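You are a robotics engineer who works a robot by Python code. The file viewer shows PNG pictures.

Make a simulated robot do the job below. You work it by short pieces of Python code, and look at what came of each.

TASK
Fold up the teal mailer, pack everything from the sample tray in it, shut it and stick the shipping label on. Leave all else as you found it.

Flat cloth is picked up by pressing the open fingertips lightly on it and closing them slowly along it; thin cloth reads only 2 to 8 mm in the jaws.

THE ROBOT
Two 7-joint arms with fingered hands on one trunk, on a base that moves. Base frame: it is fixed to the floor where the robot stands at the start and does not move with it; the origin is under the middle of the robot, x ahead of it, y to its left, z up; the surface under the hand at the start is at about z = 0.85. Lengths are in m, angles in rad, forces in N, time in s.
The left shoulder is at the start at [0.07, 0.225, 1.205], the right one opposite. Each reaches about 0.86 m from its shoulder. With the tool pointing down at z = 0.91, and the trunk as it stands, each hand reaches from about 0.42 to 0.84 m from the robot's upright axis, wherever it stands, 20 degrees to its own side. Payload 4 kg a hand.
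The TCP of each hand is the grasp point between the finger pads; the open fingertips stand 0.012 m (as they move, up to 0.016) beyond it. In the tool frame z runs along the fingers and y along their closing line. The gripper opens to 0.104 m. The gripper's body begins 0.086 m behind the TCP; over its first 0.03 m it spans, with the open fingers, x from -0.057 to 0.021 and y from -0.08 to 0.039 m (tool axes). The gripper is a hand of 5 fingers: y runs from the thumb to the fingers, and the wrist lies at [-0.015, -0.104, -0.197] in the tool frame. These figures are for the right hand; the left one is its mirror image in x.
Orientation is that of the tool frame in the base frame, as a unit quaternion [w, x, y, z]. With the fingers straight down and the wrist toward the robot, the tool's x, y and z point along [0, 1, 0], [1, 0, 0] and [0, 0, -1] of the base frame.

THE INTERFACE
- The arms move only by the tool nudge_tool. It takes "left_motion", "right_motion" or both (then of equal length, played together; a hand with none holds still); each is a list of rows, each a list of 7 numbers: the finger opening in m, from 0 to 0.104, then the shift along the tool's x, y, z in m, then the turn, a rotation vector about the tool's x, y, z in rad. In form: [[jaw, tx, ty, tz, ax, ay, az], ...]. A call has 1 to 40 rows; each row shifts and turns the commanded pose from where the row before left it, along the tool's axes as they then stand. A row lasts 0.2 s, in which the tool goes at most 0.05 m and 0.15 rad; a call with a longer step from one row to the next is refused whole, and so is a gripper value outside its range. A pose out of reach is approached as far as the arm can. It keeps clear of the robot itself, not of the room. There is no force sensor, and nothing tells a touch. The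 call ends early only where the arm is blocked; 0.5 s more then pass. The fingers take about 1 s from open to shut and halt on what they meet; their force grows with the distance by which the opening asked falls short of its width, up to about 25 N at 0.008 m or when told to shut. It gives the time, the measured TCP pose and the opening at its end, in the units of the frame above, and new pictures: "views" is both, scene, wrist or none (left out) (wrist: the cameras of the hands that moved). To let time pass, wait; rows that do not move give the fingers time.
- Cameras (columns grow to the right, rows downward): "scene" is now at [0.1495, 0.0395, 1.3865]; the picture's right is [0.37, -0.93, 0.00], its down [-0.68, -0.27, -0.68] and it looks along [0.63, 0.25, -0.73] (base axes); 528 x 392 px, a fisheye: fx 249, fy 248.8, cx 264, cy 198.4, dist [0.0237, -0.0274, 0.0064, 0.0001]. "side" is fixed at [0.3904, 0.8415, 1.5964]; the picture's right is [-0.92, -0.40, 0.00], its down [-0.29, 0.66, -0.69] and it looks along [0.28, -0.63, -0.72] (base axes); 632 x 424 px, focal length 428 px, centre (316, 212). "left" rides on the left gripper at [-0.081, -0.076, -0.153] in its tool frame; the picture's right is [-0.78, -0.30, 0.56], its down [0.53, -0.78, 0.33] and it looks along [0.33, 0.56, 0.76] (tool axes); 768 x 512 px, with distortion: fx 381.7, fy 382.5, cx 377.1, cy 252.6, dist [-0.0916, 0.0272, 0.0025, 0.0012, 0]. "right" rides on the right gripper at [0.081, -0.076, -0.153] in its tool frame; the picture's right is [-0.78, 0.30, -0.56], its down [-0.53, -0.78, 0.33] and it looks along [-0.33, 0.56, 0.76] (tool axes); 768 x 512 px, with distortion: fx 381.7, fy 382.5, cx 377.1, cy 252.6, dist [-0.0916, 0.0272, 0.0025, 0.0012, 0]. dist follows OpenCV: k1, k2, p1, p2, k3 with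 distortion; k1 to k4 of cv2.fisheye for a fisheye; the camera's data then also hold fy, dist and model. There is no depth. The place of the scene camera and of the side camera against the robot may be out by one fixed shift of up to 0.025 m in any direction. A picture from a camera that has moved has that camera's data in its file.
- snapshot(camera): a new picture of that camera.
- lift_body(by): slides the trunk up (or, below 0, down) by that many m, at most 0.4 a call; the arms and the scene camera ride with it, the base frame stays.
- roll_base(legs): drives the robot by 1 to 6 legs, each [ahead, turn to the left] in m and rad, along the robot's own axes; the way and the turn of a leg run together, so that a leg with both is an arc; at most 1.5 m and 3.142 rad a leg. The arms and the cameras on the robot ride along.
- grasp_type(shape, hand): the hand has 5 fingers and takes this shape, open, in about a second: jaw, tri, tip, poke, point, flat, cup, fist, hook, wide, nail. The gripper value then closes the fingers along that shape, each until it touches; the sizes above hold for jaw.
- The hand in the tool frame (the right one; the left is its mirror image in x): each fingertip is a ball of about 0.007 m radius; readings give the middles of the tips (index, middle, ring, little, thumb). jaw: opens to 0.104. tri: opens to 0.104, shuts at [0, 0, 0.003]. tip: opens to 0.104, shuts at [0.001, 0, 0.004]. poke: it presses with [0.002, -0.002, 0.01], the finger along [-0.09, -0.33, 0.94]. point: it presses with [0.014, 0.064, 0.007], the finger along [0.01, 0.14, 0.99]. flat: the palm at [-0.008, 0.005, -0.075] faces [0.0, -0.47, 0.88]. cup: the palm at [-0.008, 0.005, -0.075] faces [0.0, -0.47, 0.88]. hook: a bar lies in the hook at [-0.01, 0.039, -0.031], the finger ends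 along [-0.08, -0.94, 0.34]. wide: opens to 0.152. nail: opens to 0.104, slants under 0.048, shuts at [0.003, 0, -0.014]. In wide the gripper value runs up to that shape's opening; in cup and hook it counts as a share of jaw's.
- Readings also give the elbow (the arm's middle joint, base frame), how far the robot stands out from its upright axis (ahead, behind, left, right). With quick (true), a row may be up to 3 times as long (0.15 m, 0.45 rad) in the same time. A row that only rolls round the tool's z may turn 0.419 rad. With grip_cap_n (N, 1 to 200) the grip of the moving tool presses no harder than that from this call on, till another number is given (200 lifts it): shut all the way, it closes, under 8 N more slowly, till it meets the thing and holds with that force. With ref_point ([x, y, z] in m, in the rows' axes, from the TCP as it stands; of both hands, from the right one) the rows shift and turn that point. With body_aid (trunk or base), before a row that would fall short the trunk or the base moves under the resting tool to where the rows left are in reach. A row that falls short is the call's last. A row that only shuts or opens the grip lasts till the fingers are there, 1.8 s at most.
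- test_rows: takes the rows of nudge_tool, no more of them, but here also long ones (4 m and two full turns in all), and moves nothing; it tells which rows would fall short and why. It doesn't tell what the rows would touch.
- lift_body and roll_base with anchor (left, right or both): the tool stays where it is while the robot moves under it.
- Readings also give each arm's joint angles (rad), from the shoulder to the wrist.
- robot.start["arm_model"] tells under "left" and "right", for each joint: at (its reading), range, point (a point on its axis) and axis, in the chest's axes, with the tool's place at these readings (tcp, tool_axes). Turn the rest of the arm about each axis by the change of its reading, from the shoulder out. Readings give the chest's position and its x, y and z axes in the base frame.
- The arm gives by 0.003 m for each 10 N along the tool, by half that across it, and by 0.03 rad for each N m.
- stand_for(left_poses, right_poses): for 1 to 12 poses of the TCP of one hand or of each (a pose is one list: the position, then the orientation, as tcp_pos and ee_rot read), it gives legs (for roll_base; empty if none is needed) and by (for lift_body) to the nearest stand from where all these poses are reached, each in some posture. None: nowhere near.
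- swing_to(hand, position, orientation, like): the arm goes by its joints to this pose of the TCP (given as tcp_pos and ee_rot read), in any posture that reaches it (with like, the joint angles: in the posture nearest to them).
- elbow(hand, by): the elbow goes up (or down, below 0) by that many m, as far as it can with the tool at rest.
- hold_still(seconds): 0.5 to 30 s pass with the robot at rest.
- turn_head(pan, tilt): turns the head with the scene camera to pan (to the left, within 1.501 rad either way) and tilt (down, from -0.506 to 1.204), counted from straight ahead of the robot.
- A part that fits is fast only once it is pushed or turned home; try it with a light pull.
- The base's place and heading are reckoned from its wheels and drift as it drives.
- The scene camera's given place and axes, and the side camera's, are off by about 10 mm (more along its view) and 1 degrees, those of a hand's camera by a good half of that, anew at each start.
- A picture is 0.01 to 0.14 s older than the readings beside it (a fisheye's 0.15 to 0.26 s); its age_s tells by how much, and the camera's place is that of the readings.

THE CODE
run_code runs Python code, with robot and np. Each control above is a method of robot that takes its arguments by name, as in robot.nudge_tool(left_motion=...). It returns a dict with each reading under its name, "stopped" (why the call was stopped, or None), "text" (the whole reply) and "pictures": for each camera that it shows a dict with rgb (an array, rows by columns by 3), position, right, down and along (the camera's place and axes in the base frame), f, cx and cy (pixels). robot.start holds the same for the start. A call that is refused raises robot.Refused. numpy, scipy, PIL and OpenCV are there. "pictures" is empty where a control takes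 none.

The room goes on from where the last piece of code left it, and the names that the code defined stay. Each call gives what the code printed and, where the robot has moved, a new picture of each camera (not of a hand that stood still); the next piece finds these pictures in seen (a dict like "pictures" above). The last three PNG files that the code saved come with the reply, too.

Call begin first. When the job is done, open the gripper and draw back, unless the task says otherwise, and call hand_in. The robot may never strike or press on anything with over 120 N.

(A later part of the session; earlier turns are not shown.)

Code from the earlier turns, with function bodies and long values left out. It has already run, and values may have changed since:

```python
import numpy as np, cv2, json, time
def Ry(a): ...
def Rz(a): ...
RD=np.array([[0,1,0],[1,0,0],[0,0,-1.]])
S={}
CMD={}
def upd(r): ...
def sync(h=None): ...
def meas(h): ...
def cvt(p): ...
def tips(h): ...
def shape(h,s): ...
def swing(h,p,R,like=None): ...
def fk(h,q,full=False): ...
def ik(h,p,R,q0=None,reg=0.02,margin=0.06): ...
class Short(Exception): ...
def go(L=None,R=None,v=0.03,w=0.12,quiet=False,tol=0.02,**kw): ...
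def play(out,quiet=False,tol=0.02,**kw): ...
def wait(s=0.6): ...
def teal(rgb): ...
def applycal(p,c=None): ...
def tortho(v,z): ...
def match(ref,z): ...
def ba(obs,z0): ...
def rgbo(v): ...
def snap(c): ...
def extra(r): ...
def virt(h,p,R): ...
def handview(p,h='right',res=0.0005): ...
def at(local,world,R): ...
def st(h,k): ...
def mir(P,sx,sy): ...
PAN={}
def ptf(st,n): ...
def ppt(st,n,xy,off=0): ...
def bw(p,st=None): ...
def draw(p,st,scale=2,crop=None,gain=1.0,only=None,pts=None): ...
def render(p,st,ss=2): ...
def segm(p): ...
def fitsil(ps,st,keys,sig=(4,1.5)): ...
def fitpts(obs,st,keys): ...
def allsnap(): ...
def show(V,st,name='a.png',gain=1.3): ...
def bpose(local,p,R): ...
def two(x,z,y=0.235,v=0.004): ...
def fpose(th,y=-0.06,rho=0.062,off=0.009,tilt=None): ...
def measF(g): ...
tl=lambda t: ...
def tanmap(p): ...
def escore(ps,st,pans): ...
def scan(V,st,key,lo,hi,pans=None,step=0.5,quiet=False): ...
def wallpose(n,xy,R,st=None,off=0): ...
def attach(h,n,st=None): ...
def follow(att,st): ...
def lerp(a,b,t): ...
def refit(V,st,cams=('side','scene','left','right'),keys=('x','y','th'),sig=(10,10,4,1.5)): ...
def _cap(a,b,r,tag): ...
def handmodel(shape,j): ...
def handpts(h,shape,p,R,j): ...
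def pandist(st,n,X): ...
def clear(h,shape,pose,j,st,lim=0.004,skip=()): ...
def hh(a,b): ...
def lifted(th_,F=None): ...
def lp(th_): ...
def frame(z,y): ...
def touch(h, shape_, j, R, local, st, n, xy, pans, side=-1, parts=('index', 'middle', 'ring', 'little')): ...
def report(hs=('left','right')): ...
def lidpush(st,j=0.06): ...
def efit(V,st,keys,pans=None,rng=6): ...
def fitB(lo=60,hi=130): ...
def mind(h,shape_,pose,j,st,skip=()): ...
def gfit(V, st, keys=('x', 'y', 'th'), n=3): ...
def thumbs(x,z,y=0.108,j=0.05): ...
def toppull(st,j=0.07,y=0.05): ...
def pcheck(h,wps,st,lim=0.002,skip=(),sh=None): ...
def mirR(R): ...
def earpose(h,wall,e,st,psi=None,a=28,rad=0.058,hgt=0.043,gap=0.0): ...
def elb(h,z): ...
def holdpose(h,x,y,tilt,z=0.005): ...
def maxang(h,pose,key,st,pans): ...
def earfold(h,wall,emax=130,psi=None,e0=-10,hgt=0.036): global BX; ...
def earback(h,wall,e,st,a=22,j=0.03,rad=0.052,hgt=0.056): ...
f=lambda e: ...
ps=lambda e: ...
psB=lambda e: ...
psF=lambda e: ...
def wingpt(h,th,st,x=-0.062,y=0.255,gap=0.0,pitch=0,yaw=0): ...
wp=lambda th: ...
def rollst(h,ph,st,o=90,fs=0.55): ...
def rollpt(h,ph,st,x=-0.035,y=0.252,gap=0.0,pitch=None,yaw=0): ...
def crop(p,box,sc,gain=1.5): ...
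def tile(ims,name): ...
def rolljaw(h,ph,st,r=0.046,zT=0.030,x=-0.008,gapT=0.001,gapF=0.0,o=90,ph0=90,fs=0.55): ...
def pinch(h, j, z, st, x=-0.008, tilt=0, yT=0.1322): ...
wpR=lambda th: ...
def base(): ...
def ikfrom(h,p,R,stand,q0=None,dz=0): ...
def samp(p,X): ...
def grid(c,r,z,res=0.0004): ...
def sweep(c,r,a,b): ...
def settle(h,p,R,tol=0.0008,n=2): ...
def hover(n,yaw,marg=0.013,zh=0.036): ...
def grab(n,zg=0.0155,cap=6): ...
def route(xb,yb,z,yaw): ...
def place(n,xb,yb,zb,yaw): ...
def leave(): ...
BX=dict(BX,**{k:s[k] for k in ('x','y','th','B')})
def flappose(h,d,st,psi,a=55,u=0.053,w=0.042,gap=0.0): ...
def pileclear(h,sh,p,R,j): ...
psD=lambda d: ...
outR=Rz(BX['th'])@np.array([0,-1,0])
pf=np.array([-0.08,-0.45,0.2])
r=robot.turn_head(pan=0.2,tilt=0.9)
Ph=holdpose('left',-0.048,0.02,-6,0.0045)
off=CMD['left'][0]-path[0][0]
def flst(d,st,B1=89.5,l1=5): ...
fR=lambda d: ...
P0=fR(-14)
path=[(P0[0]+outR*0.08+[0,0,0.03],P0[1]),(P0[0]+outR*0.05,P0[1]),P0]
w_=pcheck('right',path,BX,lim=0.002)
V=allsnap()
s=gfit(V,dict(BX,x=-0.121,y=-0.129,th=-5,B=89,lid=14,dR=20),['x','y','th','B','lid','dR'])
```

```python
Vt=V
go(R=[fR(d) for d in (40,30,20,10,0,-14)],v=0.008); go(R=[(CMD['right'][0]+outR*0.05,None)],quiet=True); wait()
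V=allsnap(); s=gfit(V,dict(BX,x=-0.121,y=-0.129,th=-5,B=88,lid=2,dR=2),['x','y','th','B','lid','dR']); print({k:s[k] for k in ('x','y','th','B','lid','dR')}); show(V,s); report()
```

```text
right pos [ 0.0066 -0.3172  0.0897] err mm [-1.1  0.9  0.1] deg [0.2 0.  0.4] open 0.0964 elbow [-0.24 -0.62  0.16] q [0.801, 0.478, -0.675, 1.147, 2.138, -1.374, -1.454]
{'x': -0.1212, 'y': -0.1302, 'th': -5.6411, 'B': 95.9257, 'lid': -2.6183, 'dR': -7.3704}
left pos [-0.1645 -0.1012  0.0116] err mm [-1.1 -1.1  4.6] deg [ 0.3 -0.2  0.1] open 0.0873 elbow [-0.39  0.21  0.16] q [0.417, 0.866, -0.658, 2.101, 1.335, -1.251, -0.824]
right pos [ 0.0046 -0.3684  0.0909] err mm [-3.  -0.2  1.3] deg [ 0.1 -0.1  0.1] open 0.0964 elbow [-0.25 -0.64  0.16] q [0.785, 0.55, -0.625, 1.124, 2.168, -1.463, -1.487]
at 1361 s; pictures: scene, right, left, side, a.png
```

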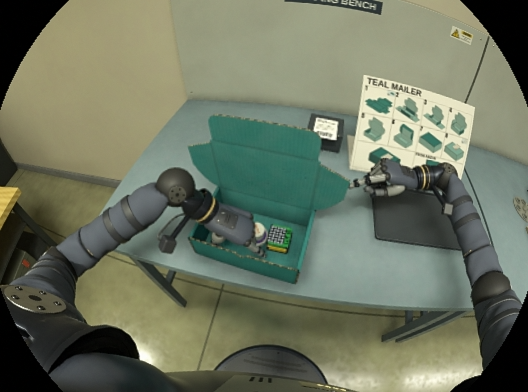

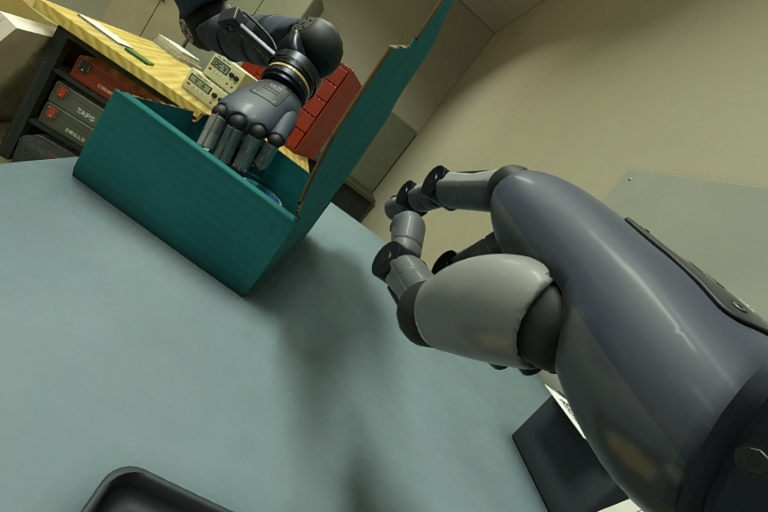

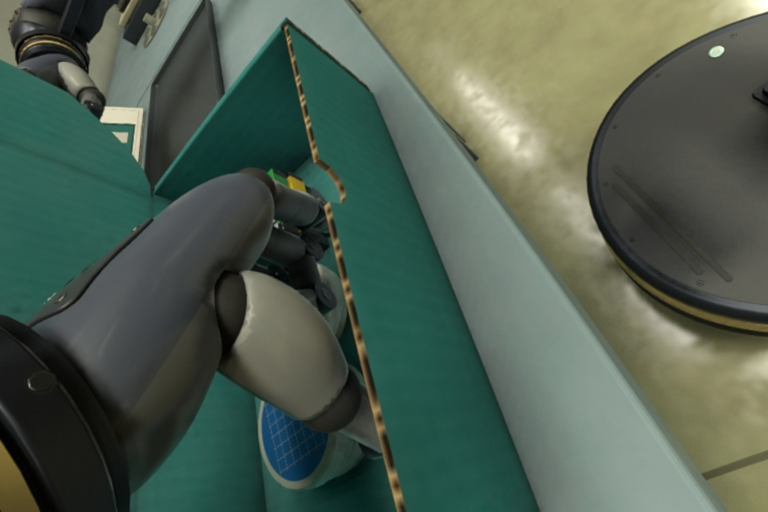

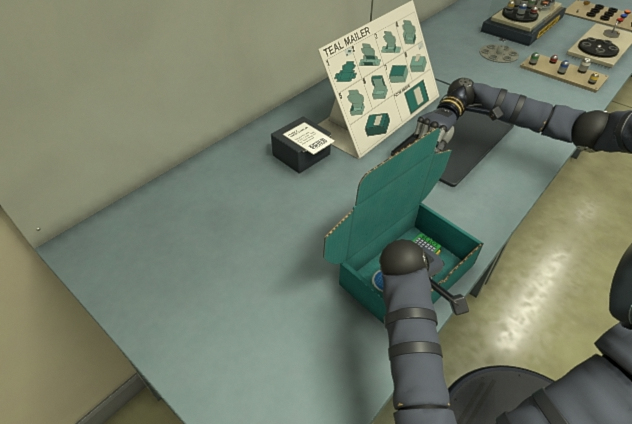

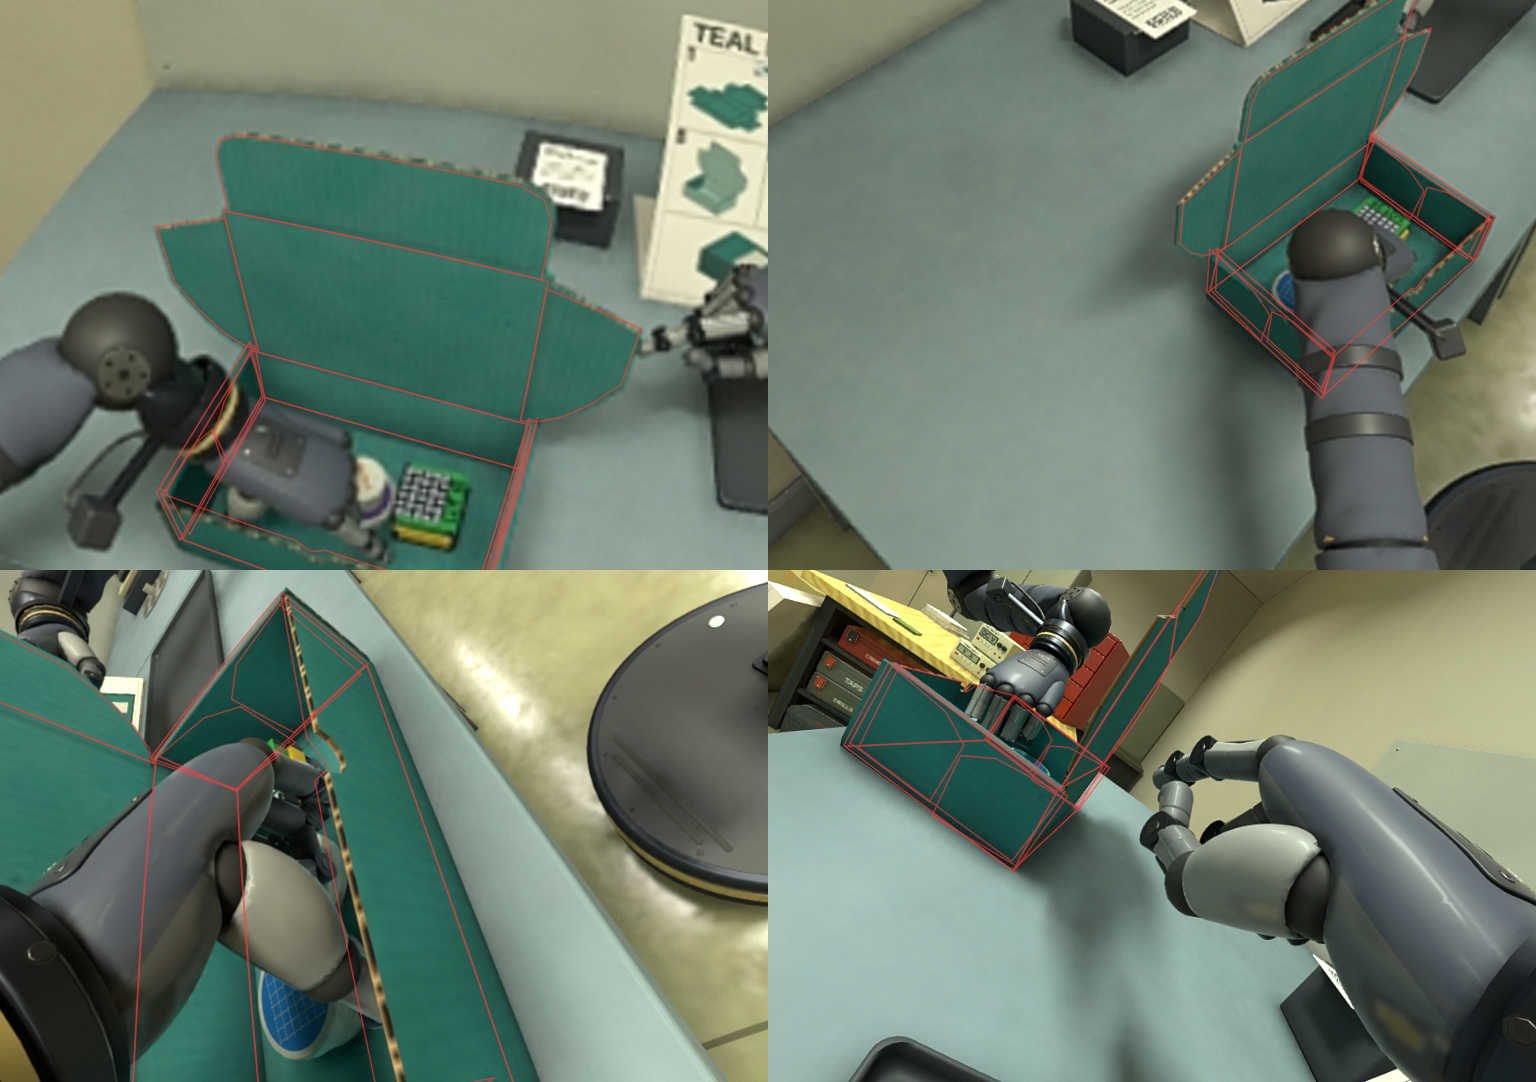

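```python
s2=gfit(V,dict(s,B=91,lid=3,dR=0),['x','y','th','lid']); print({k:s2[k] for k in ('x','y','th','B','lid','dR')}); show(V,s2)
```

```text
{'x': -0.1226, 'y': -0.1297, 'th': -4.9409, 'B': 91, 'lid': 3.55, 'dR': 0}
at 1361 s; pictures: a.png
```

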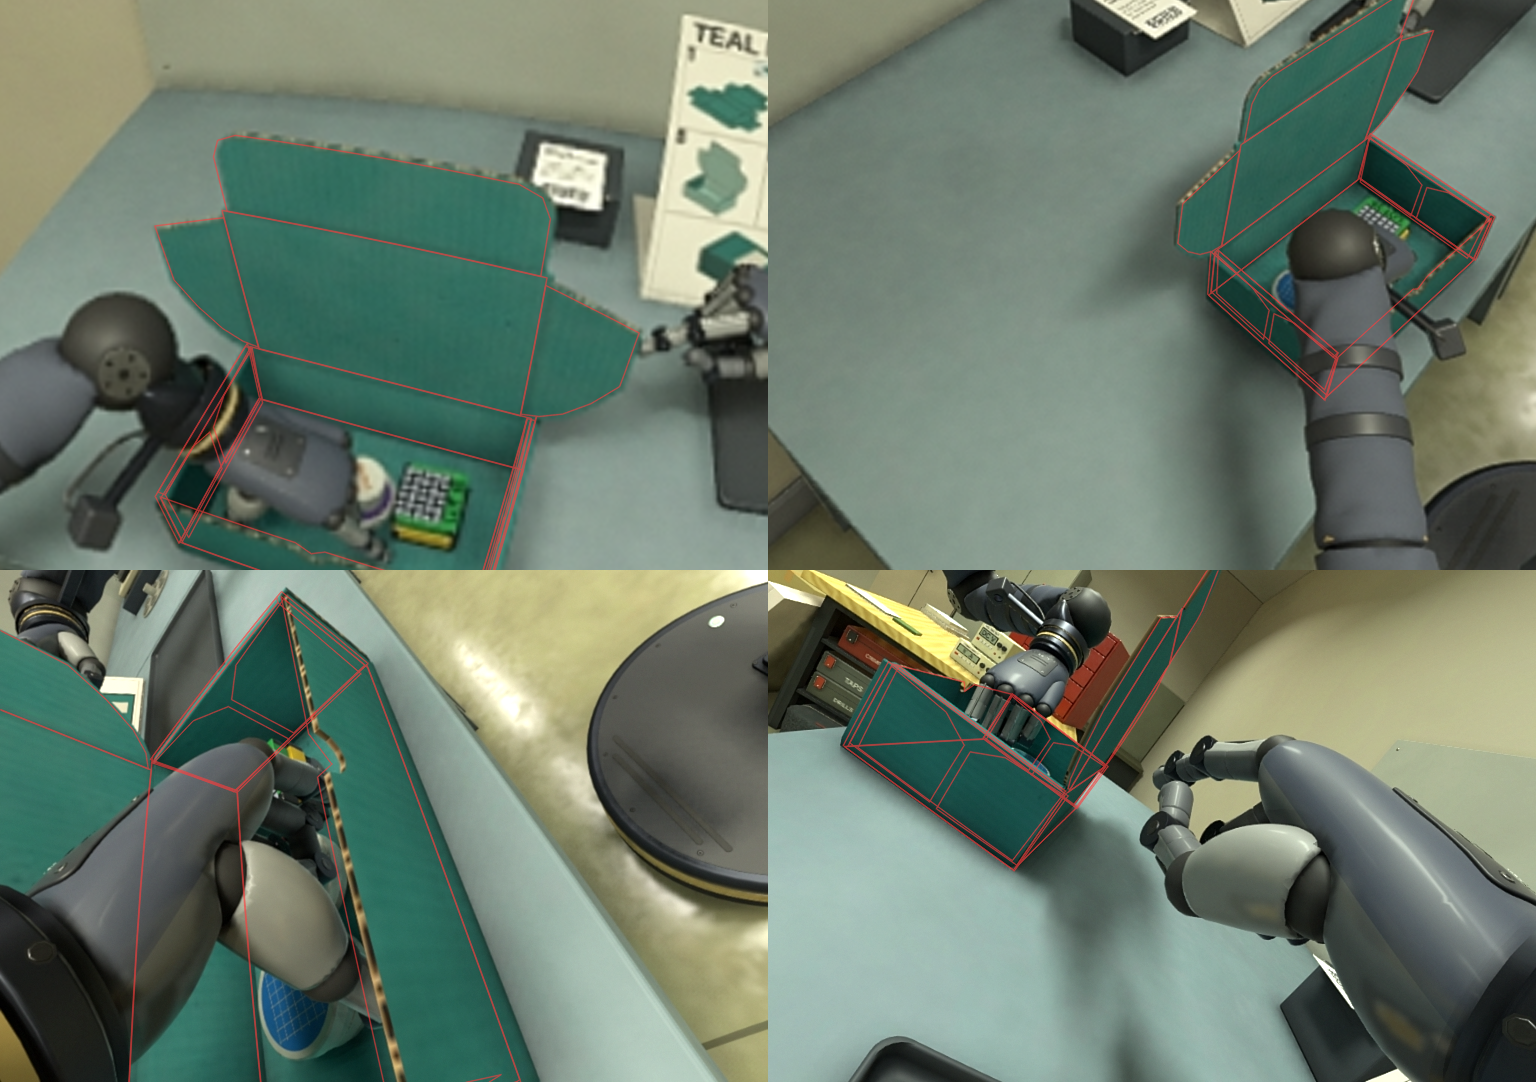

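```python
BX=dict(s2,x=-0.1235,y=-0.130,th=-5.0)
p=CMD['left'][0]
go(L=[(p+[0,0,0.012],None)],v=0.004,quiet=True); go(L=[(p+[-0.003,0,0.04],None),(p+[-0.008,0,0.125],None)],v=0.012,quiet=True)
go(L=[(np.array([-0.22,0.06,0.15]),None)],R=[(np.array([-0.02,-0.45,0.14]),None),(np.array([-0.2,-0.50,0.14]),None)],quiet=True)
c,hd=base(); print(c,hd)
r=robot.roll_base(legs=[[-0.11,0]]); upd(r); sync(); c,hd=base()
tgt=np.array([-0.675,-0.082]); d=c-tgt; a=np.degrees(np.arctan2(d[1],d[0])); print(a,np.linalg.norm(d))
r=robot.roll_base(legs=[[0,np.radians(a-hd)],[-float(np.linalg.norm(d)),0],[0,np.radians(-5-a)]]); print(r['stopped']); upd(r); sync(); print(base())
r=robot.turn_head(pan=0.0,tilt=0.85); upd(r)
V=allsnap(); s=gfit(V,BX,['x','y','th','lid']); print({k:s[k] for k in ('x','y','th','B','lid','dR')}); show(V,s); report()
```

```text
[-0.5531 -0.2664] 2.2383083509444788
-86.0097495185018 0.18389734651840084
None
(array([-0.672 , -0.0803]), np.float64(-4.0642273954945765))
{'x': -0.1237, 'y': -0.1265, 'th': -4.2043, 'B': 91, 'lid': 2.9101, 'dR': 0}
left pos [-0.3096  0.2042  0.152 ] err mm [ 0.1 -0.2 -0.2] deg [ 0.   0.  -0.1] open 0.0987 elbow [-0.56  0.46  0.42] q [0.297, 1.791, -0.445, 2.187, 2.283, -1.011, -1.37]
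right pos [-0.3489 -0.354   0.1383] err mm [-0.2 -0.2  0.1] deg [0. 0. 0.] open 0.0964 elbow [-0.63 -0.62  0.24] q [-0.065, 1.237, -0.113, 1.873, 2.59, -1.346, -1.597]
at 1382 s; pictures: scene, right, left, side, a.png
```

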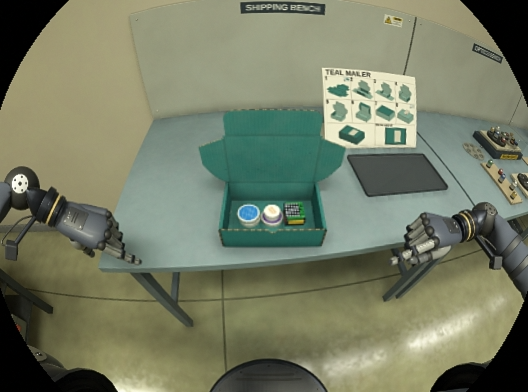

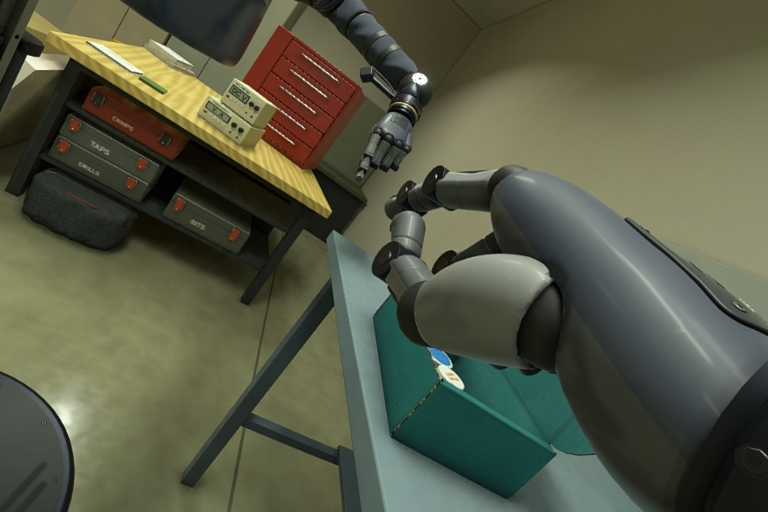

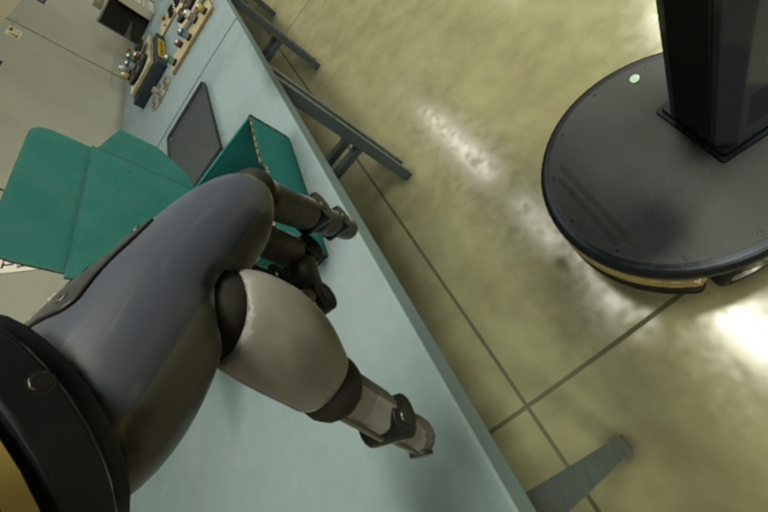

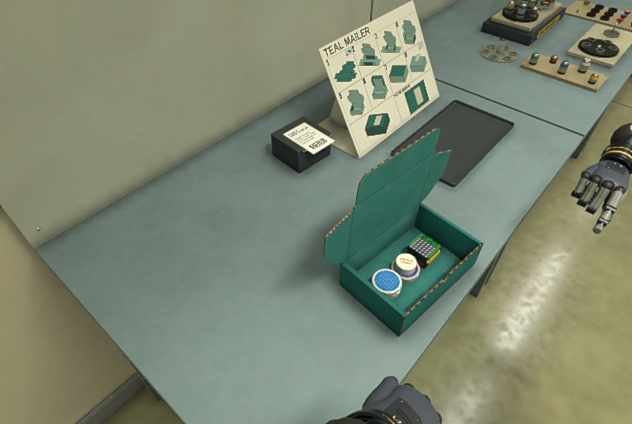

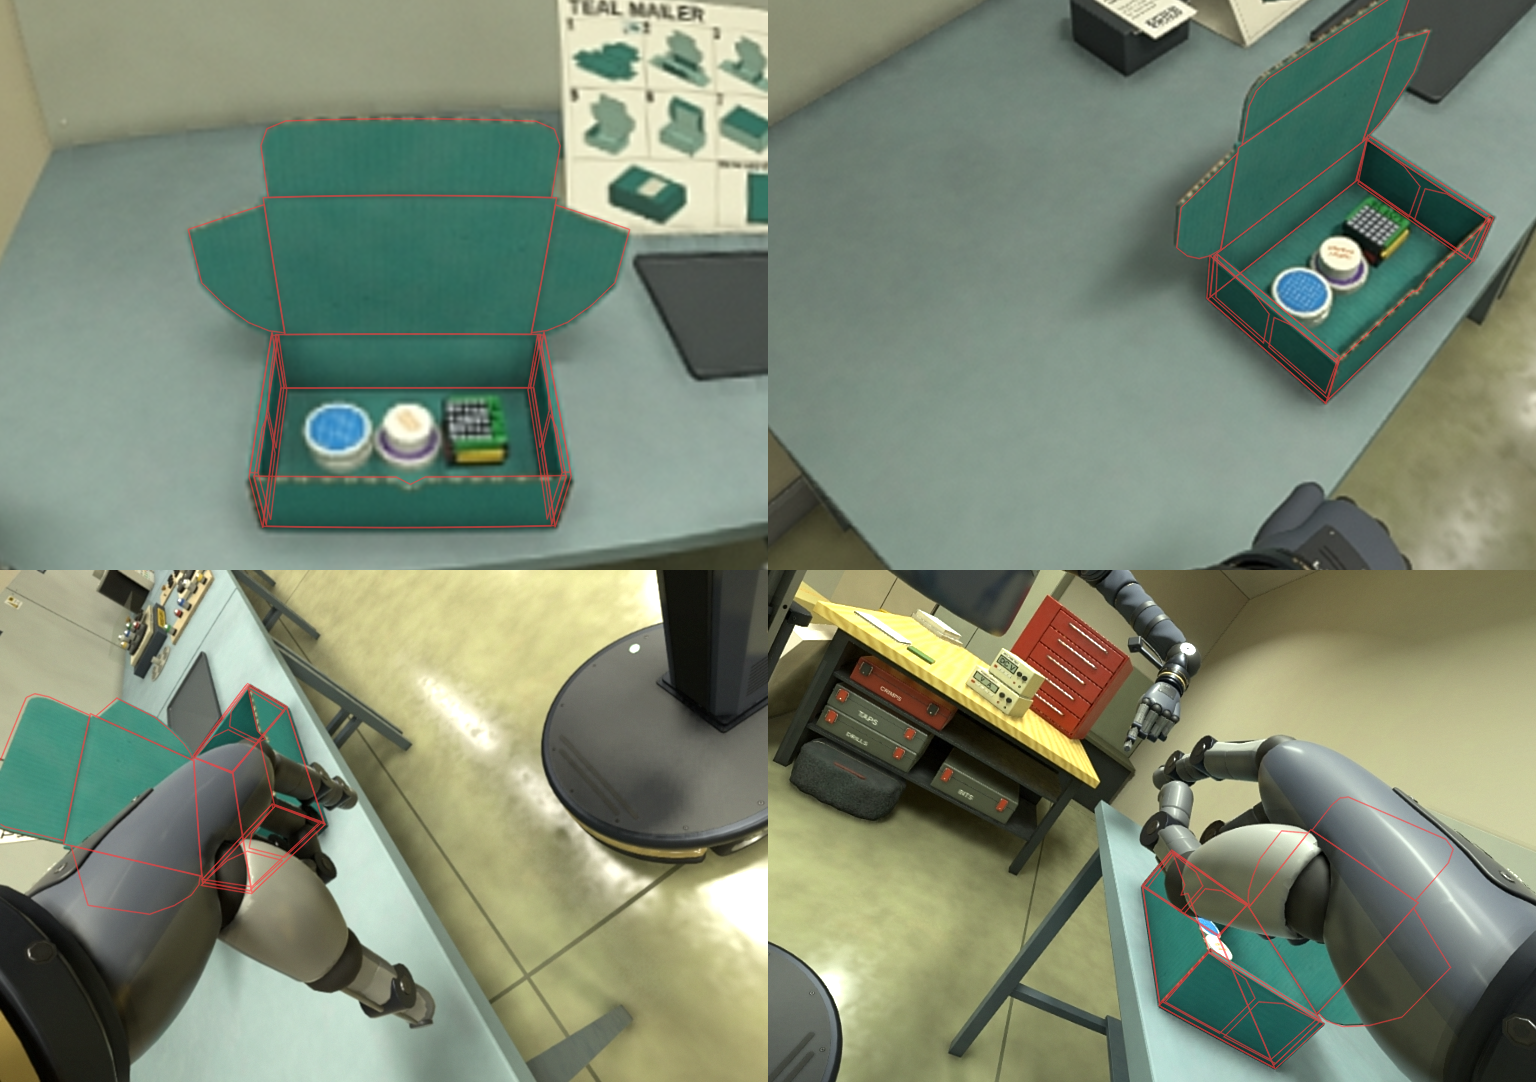

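```python
import inspect, time
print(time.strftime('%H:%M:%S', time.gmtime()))
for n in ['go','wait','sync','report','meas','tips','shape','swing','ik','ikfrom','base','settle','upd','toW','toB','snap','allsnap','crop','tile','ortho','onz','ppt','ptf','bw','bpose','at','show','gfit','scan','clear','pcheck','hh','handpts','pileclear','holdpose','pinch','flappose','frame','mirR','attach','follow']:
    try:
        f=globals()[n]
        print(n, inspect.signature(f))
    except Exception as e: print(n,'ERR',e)
print(s); print(BX); print(PAN.keys())
V=allsnap()
tile([V['scene']['rgb'],V['side']['rgb']],'a.png')
```

```text
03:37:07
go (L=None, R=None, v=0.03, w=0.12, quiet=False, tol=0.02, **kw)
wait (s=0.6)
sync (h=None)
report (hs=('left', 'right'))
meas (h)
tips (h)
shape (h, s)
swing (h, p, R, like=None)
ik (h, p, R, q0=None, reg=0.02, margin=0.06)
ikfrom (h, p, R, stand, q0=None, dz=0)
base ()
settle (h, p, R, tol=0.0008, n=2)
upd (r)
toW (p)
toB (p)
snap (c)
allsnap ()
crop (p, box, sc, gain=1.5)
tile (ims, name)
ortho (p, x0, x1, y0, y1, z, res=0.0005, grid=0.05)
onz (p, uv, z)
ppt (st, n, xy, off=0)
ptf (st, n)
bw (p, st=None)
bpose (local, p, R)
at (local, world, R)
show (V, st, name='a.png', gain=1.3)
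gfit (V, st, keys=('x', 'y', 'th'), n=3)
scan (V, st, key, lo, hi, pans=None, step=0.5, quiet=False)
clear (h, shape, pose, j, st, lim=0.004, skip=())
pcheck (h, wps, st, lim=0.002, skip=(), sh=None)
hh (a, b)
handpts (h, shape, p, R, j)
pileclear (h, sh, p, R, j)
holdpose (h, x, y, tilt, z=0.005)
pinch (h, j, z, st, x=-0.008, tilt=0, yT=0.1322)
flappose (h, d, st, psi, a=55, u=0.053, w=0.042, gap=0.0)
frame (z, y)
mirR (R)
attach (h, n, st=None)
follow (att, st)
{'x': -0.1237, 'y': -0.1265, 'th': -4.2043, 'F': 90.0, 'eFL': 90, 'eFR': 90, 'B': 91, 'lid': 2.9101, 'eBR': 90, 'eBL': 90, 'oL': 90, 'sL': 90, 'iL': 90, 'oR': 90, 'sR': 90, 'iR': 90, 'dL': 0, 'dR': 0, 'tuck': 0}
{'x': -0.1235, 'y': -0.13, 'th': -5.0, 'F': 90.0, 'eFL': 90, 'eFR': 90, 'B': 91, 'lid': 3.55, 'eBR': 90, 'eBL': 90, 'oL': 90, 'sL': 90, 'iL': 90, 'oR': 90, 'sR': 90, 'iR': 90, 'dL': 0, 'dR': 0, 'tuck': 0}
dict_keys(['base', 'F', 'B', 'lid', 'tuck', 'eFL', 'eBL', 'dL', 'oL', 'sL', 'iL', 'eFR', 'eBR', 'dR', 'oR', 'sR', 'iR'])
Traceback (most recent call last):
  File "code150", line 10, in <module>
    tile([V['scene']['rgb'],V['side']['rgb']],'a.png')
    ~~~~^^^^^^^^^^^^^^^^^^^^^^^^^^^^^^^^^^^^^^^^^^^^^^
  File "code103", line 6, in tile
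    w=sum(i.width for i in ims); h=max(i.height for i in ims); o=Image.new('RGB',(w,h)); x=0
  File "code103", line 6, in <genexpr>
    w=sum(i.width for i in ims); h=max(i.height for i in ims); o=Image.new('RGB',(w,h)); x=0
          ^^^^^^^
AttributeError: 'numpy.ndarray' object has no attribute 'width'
at 1382 s; pictures: none, as the robot has not moved
```

```python
BX.update(s)
show(V,BX,'a.png')
for k,v in PAN.items(): print(k,v)
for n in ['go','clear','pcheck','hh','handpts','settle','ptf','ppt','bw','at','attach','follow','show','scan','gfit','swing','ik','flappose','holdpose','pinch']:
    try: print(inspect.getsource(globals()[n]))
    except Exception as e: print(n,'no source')
print(report())
```

```text
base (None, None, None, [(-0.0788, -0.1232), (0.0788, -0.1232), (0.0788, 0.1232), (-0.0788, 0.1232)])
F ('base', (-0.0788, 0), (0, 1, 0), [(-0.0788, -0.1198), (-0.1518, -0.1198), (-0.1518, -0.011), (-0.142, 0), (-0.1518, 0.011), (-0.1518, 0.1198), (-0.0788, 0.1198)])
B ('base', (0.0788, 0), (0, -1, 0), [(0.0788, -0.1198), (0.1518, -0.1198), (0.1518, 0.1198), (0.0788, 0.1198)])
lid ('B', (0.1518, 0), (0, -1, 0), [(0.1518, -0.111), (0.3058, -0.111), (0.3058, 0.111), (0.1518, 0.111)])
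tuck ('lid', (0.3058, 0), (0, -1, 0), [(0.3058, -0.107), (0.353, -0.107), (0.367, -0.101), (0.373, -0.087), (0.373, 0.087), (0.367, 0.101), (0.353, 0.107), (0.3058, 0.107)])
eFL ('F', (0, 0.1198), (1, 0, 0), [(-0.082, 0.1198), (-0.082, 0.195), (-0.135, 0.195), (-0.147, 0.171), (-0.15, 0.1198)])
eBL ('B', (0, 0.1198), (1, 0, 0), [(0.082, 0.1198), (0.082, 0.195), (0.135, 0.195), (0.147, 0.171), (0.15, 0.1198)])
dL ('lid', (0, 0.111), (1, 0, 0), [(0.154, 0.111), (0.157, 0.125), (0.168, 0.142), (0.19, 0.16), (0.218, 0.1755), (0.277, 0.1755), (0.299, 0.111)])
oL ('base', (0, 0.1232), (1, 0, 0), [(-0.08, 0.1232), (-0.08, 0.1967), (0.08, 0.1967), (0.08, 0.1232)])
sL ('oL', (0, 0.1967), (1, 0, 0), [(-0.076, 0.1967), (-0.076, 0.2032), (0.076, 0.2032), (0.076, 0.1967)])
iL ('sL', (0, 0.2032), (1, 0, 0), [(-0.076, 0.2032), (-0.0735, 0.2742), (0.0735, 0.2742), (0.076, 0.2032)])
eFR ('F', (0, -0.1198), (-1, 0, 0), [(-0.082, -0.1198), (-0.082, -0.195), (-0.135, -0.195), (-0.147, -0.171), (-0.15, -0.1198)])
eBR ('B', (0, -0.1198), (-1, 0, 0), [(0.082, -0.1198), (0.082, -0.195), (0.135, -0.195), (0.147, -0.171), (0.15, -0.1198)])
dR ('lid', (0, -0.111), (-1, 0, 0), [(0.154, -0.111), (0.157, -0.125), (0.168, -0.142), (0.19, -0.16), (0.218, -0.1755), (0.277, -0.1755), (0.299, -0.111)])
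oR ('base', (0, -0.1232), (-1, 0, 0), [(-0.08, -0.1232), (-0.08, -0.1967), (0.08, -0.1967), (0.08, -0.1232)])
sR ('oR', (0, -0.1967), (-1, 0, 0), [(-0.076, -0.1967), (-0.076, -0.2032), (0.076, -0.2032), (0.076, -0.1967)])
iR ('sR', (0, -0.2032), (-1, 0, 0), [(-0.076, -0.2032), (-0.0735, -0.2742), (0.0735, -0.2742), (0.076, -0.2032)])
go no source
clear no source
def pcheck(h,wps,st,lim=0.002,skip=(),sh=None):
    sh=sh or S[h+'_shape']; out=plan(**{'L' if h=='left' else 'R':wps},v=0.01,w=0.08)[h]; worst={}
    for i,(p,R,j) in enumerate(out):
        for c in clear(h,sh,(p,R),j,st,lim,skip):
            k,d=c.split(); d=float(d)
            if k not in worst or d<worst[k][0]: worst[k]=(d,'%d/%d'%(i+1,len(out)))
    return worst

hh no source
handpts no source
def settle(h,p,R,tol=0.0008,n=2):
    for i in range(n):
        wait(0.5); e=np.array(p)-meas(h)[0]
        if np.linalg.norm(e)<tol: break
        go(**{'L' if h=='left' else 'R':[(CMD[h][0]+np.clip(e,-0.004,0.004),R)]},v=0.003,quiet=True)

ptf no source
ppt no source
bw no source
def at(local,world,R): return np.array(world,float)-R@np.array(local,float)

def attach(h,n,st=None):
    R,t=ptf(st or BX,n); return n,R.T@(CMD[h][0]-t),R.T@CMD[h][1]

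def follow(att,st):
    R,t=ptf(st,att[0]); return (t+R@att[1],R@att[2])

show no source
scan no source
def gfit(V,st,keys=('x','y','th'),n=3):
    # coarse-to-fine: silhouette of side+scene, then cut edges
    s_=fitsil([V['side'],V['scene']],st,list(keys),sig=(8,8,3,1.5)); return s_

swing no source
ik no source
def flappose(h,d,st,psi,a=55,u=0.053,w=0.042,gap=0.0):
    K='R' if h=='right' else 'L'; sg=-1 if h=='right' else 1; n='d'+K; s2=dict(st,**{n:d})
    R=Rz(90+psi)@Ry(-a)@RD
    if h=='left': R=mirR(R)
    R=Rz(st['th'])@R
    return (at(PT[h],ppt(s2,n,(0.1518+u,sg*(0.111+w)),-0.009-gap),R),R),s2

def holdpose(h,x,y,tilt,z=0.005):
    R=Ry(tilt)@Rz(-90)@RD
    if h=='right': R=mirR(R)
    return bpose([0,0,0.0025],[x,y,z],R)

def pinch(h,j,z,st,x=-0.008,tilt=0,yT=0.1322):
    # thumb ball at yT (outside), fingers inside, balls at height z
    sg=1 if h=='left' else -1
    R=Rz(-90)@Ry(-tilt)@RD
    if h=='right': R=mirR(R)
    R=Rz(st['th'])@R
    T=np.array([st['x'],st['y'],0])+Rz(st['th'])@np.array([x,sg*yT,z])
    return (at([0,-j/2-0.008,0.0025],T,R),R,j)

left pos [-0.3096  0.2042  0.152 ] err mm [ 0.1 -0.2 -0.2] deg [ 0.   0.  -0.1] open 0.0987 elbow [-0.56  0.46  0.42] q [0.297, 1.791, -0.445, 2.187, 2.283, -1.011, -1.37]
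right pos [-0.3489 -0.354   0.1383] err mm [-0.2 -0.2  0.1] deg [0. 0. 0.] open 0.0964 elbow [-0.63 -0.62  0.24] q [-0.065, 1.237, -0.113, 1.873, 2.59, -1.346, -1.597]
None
at 1382 s; pictures: a.png
```

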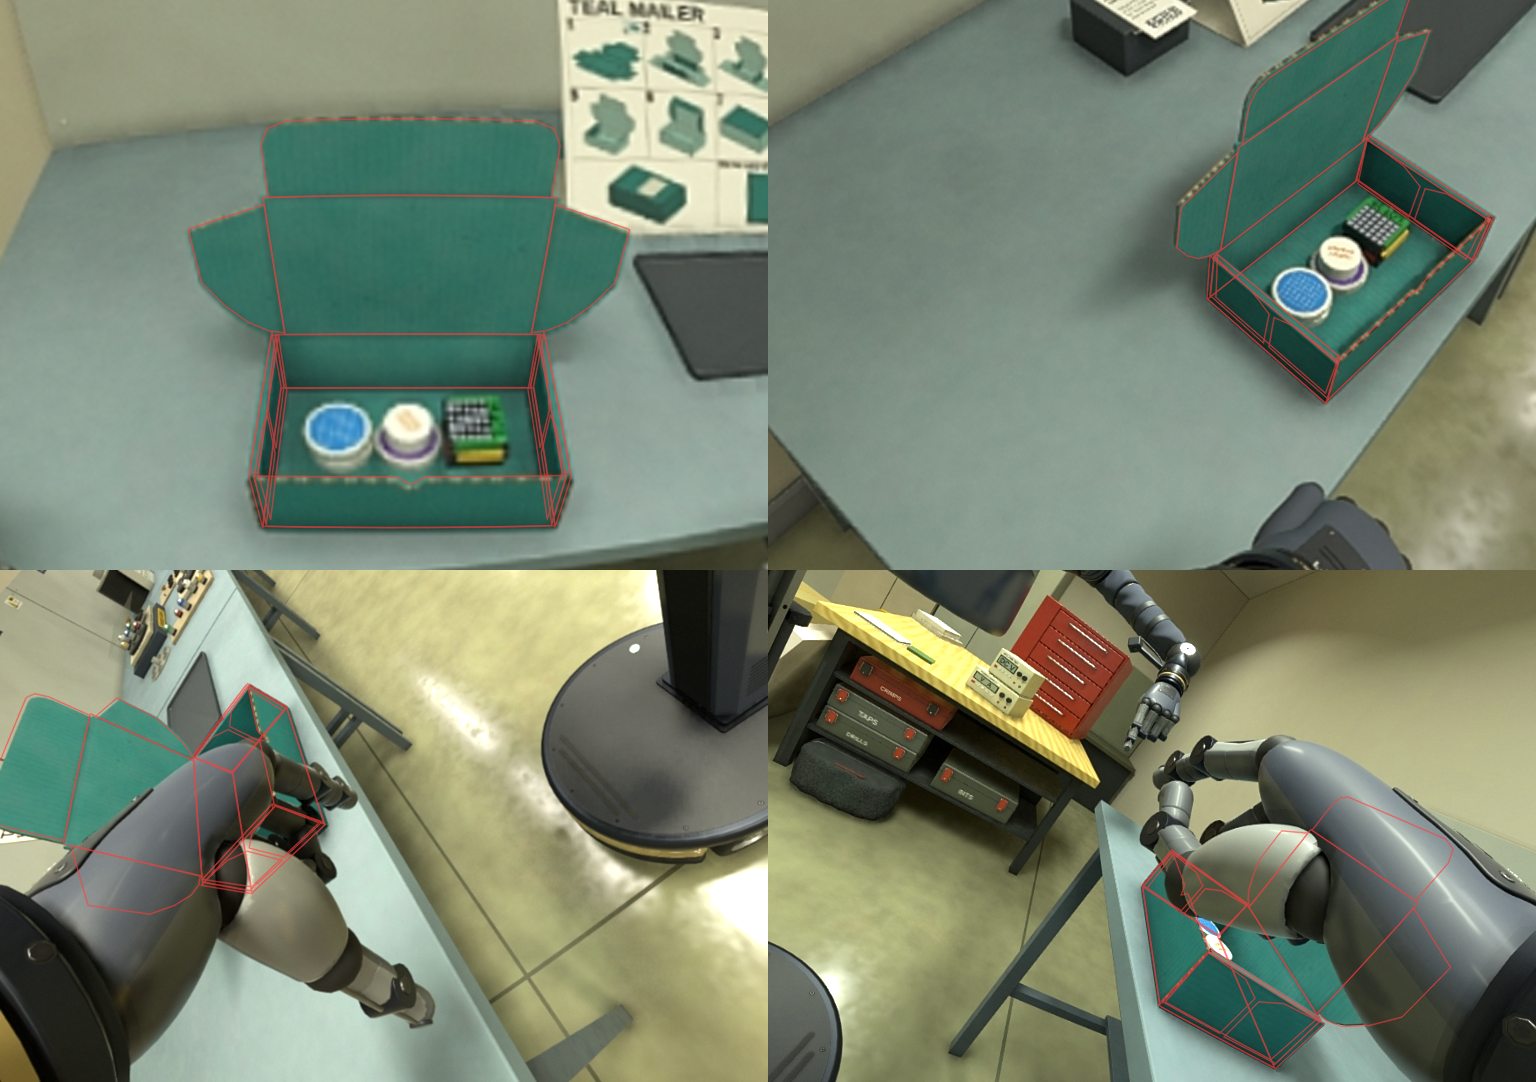

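```python
def dpose(h,d,psi,st,u=0.11,w=0.0445,off=0,loc=(0,0,0.0035)):
    K='R' if h=='right' else 'L'; sg=-1 if h=='right' else 1
    s2=dict(st,dL=d,dR=d)
    R=Rz(-psi)@frame([0,1,0],[1,0,0])
    if h=='left': R=mirR(R)
    R=Rz(st['th'])@Ry(-(st['B']+st['lid']-90))@R
    P=ppt(s2,'d'+K,(0.1518+u,sg*(0.111+w)),off)
    return at(loc,P,R),R
print(S.keys())
for h in ['left','right']:
    q=[0.3,0.8,-0.3,1.7,2.0,-1.3,-1.2]
    for d,psi in [(0,10),(0,25),(20,50),(40,70),(75,65)]:
        p,R=dpose(h,d,psi,BX)
        q,e1,e2=ik(h,p,R,q)
        print(h,d,psi,np.round(p,3),np.round(q,2),round(e1,4),round(e2,3),clear(h,'tri',(p,R),0.004,dict(BX,dL=d,dR=d),0.004), 'wrist',np.round(p+R@np.array([-0.015 if h=='right' else 0.015,-0.104,-0.197]),3))
for d,psi in [(0,10),(0,25),(20,50),(40,70),(75,65)]:
    try: print(d,psi,hh(dpose('left',d,psi,BX),dpose('right',d,psi,BX)))
    except Exception as e: print('hh',e)
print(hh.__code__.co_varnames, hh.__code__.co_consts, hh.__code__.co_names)
for h in ['left','right']:
    print(h,[ (j['range']) for j in robot.start['arm_model'][h]['joints']] if 'joints' in robot.start['arm_model'][h] else robot.start['arm_model'][h].keys())
```

```text
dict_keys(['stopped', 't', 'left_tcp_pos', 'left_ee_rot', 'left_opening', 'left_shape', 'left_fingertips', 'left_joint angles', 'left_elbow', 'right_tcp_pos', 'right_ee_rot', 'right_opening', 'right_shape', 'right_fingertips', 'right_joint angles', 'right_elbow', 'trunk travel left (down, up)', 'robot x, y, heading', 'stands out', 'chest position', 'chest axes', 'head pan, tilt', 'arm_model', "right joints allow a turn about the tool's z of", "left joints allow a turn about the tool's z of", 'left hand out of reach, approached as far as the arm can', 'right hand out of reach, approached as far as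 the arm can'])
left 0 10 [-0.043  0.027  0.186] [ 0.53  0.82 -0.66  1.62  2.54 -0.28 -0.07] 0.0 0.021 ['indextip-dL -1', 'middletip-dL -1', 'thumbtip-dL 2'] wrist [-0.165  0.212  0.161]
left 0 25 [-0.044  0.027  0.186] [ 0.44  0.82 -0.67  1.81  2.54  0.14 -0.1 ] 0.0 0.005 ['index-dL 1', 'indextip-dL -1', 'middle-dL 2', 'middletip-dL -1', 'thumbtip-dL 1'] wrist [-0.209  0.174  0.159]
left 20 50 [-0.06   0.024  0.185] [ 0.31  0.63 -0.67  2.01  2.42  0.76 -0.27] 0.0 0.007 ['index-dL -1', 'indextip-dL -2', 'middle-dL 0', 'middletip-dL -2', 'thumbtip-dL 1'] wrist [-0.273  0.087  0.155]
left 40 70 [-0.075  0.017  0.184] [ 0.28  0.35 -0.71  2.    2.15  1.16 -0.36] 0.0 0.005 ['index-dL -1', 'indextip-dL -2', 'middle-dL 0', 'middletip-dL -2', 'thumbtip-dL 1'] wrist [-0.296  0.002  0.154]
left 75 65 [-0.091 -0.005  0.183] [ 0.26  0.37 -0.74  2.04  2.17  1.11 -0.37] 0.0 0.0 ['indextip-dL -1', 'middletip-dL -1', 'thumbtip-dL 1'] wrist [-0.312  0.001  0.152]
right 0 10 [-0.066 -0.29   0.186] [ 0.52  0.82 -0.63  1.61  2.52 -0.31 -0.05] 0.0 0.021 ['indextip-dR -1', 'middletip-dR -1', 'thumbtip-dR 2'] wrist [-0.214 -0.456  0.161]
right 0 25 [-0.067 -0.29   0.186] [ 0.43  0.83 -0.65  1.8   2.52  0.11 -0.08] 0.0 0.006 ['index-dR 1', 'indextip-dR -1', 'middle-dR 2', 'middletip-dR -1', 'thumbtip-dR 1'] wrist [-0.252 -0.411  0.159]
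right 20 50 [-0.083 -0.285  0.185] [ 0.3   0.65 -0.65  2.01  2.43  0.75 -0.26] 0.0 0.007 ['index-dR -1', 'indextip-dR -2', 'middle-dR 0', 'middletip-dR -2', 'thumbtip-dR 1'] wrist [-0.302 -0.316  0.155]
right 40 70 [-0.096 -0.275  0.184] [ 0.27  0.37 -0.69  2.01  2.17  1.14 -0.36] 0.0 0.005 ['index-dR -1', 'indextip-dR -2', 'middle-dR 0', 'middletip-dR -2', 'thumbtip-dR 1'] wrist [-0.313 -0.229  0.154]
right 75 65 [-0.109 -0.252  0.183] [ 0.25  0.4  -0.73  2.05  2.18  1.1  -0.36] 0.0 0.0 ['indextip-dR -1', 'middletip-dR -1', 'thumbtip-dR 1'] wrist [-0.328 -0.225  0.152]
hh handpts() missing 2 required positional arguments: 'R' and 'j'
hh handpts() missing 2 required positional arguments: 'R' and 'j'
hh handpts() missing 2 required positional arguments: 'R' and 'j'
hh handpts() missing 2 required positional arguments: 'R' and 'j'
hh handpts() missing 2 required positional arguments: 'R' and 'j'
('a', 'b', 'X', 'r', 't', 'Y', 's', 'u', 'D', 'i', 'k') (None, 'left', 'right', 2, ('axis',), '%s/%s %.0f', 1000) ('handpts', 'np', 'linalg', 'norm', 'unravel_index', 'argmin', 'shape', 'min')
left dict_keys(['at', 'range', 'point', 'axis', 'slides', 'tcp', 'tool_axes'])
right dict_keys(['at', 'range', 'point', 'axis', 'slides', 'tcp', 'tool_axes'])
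at 1382 s; pictures: none, as the robot has not moved
```

```python
print(robot.start['arm_model']['left']['range'])
for d,psi in [(40,70),(75,65),(100,55),(116,48)]:
    print(d,psi,hh(('tri',*dpose('left',d,psi,BX),0.004),('tri',*dpose('right',d,psi,BX),0.004)))
shape('left','tri'); shape('right','tri')
for h,sg in [('left',1),('right',-1)]:
    p,R=dpose(h,0,25,BX)
    pw=np.array([BX['x'],BX['y'],0])+Rz(BX['th'])@np.array([-0.17,sg*0.33,0.20])
    q,e1,e2=ik(h,pw,R,[0.3,0.8,-0.3,1.7,2.0,-1.3,-1.2]); print(h,np.round(pw,3),np.round(q,2),e1,e2)
```

```text
[[-1.15192, 2.96706], [-0.40143, 2.56563], [-2.56563, 2.56563], [0.03491, 2.51327], [-2.86234, 2.86234], [-2.00713, 2.00713], [-3.00197, 3.00197]]
40 70 wrist/wrist 138
75 65 wrist/wrist 132
100 55 wrist/wrist 172
116 48 thumbtip/thumbtip 155
left [-0.269  0.215  0.2  ] [-0.8   0.64  0.65  2.2   2.45 -0.53  0.  ] 4.1002759131931725e-05 0.021521167266037672
right [-0.317 -0.443  0.2  ] [-0.78  0.64  0.67  2.17  2.43 -0.56  0.03] 4.030140583405164e-05 0.0209921019218883
at 1384 s; pictures: scene, left, side
```

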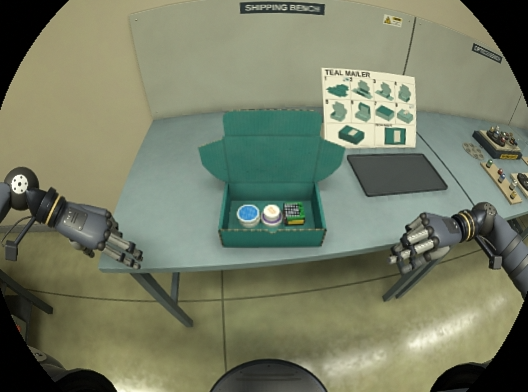

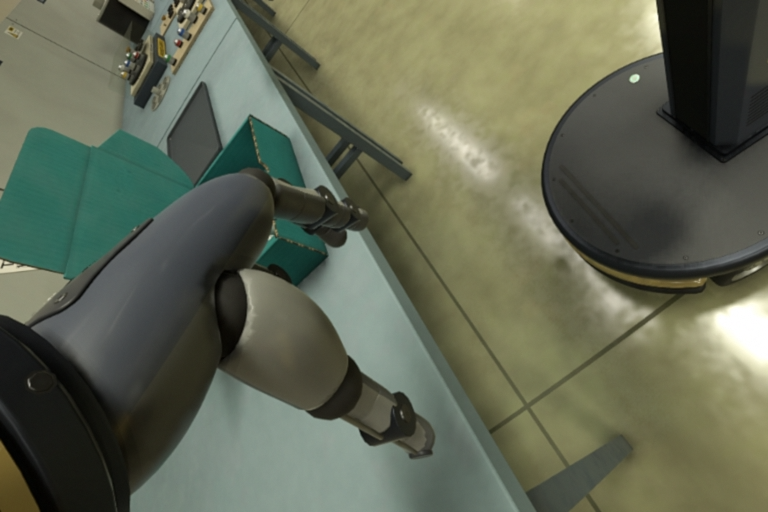

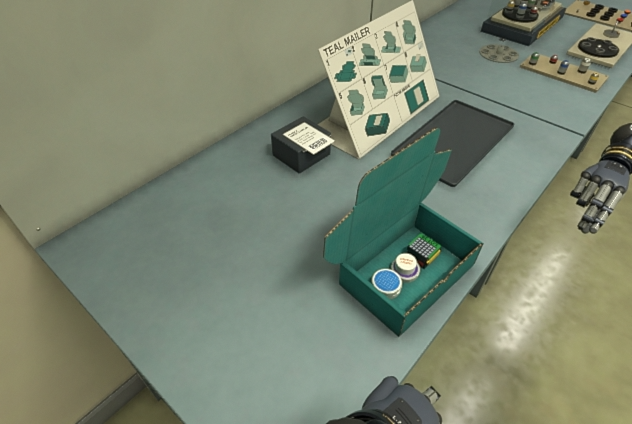

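```python
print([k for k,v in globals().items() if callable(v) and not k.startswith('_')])
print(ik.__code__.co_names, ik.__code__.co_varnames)
SW={}
for h,sg in [('left',1),('right',-1)]:
    p,R=dpose(h,0,25,BX)
    pw=np.array([BX['x'],BX['y'],0])+Rz(BX['th'])@np.array([-0.04,sg*0.28,0.21])
    q,e1,e2=ik(h,pw,R,[0.3,0.8,-0.5,1.9,2.5,-0.2,-0.1]); print(h,np.round(pw,3),np.round(q,2),e1,e2)
    SW[h]=(pw,R,q)
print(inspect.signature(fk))
```

```text
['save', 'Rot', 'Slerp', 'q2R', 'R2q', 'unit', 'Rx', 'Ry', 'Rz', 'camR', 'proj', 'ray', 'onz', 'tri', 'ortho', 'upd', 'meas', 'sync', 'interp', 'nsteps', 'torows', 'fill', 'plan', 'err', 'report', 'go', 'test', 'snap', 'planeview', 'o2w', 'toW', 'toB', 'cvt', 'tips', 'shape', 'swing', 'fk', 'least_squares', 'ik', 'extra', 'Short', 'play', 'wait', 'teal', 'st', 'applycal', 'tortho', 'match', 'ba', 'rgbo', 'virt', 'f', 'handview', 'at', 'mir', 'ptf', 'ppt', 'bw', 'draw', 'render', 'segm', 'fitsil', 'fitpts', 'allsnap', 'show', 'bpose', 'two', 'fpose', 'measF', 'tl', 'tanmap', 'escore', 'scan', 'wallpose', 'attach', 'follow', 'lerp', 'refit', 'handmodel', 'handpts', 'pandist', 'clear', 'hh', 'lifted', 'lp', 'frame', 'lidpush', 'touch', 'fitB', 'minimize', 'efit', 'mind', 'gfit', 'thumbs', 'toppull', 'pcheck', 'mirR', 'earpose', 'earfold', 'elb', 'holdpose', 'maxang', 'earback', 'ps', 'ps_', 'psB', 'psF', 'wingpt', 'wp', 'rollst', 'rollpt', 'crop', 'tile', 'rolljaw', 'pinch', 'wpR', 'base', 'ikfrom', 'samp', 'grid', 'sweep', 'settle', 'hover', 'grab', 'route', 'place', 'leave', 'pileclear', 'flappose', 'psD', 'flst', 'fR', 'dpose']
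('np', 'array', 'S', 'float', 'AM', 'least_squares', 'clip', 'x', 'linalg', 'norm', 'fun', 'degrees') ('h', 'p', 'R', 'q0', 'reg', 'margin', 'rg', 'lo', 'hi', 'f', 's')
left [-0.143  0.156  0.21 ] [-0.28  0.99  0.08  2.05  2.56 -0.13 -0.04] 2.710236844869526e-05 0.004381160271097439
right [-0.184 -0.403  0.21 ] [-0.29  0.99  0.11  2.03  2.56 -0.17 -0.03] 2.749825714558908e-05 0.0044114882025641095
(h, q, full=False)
at 1384 s; pictures: none, as the robot has not moved
```

```python
for h in ['left','right']:
    q0=np.array(S[h+'_joint angles']); q1=np.array(SW[h][2])
    for t in np.linspace(0,1,7):
        o=fk(h,q0+(q1-q0)*t); print(h,round(t,2),np.round(o[0],3), clear(h,'tri',(o[0],o[1]),0.1,BX,0.03))
```

```text
left 0.0 [-0.311  0.203  0.152] []
left 0.17 [-0.287  0.153  0.154] []
left 0.33 [-0.262  0.113  0.166] []
left 0.5 [-0.234  0.09   0.184] []
left 0.67 [-0.203  0.088  0.202] []
left 0.83 [-0.17   0.11   0.213] []
left 1.0 [-0.143  0.156  0.21 ] []
right 0.0 [-0.35  -0.355  0.139] []
right 0.17 [-0.322 -0.341  0.144] []
right 0.33 [-0.292 -0.335  0.154] []
right 0.5 [-0.261 -0.336  0.167] []
right 0.67 [-0.232 -0.347  0.182] []
right 0.83 [-0.205 -0.37   0.197] []
right 1.0 [-0.184 -0.403  0.21 ] []
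at 1384 s; pictures: none, as the robot has not moved
```

```python
for h in ['right','left']:
    swing(h,SW[h][0],SW[h][1],like=list(SW[h][2]))
report()
```

```text
right pos [-0.1851 -0.4029  0.2099] err mm [-1.  -0.1 -0.1] deg [ 0.   0.2 -0.1] open 0.0958 elbow [-0.64 -0.63  0.29] q [-0.218, 1.41, -0.255, 2.033, 1.307, 0.405, 1.438]
left pos [-0.1443  0.1568  0.2108] err mm [-1.2  1.1  0.8] deg [-0.1 -0.2 -0.3] open 0.1024 elbow [-0.56  0.46  0.28] q [-0.208, 1.361, -0.236, 2.053, 1.311, 0.354, 1.4]
left pos [-0.1443  0.1568  0.2108] err mm [-1.2  1.1  0.8] deg [-0.1 -0.2 -0.3] open 0.1024 elbow [-0.56  0.46  0.28] q [-0.208, 1.361, -0.236, 2.053, 1.311, 0.354, 1.4]
right pos [-0.1852 -0.4026  0.2097] err mm [-1.1  0.2 -0.3] deg [ 0.   0.2 -0.1] open 0.0958 elbow [-0.64 -0.63  0.29] q [-0.222, 1.414, -0.25, 2.035, 1.314, 0.403, 1.436]
at 1393 s; pictures: scene, right, left, side
```

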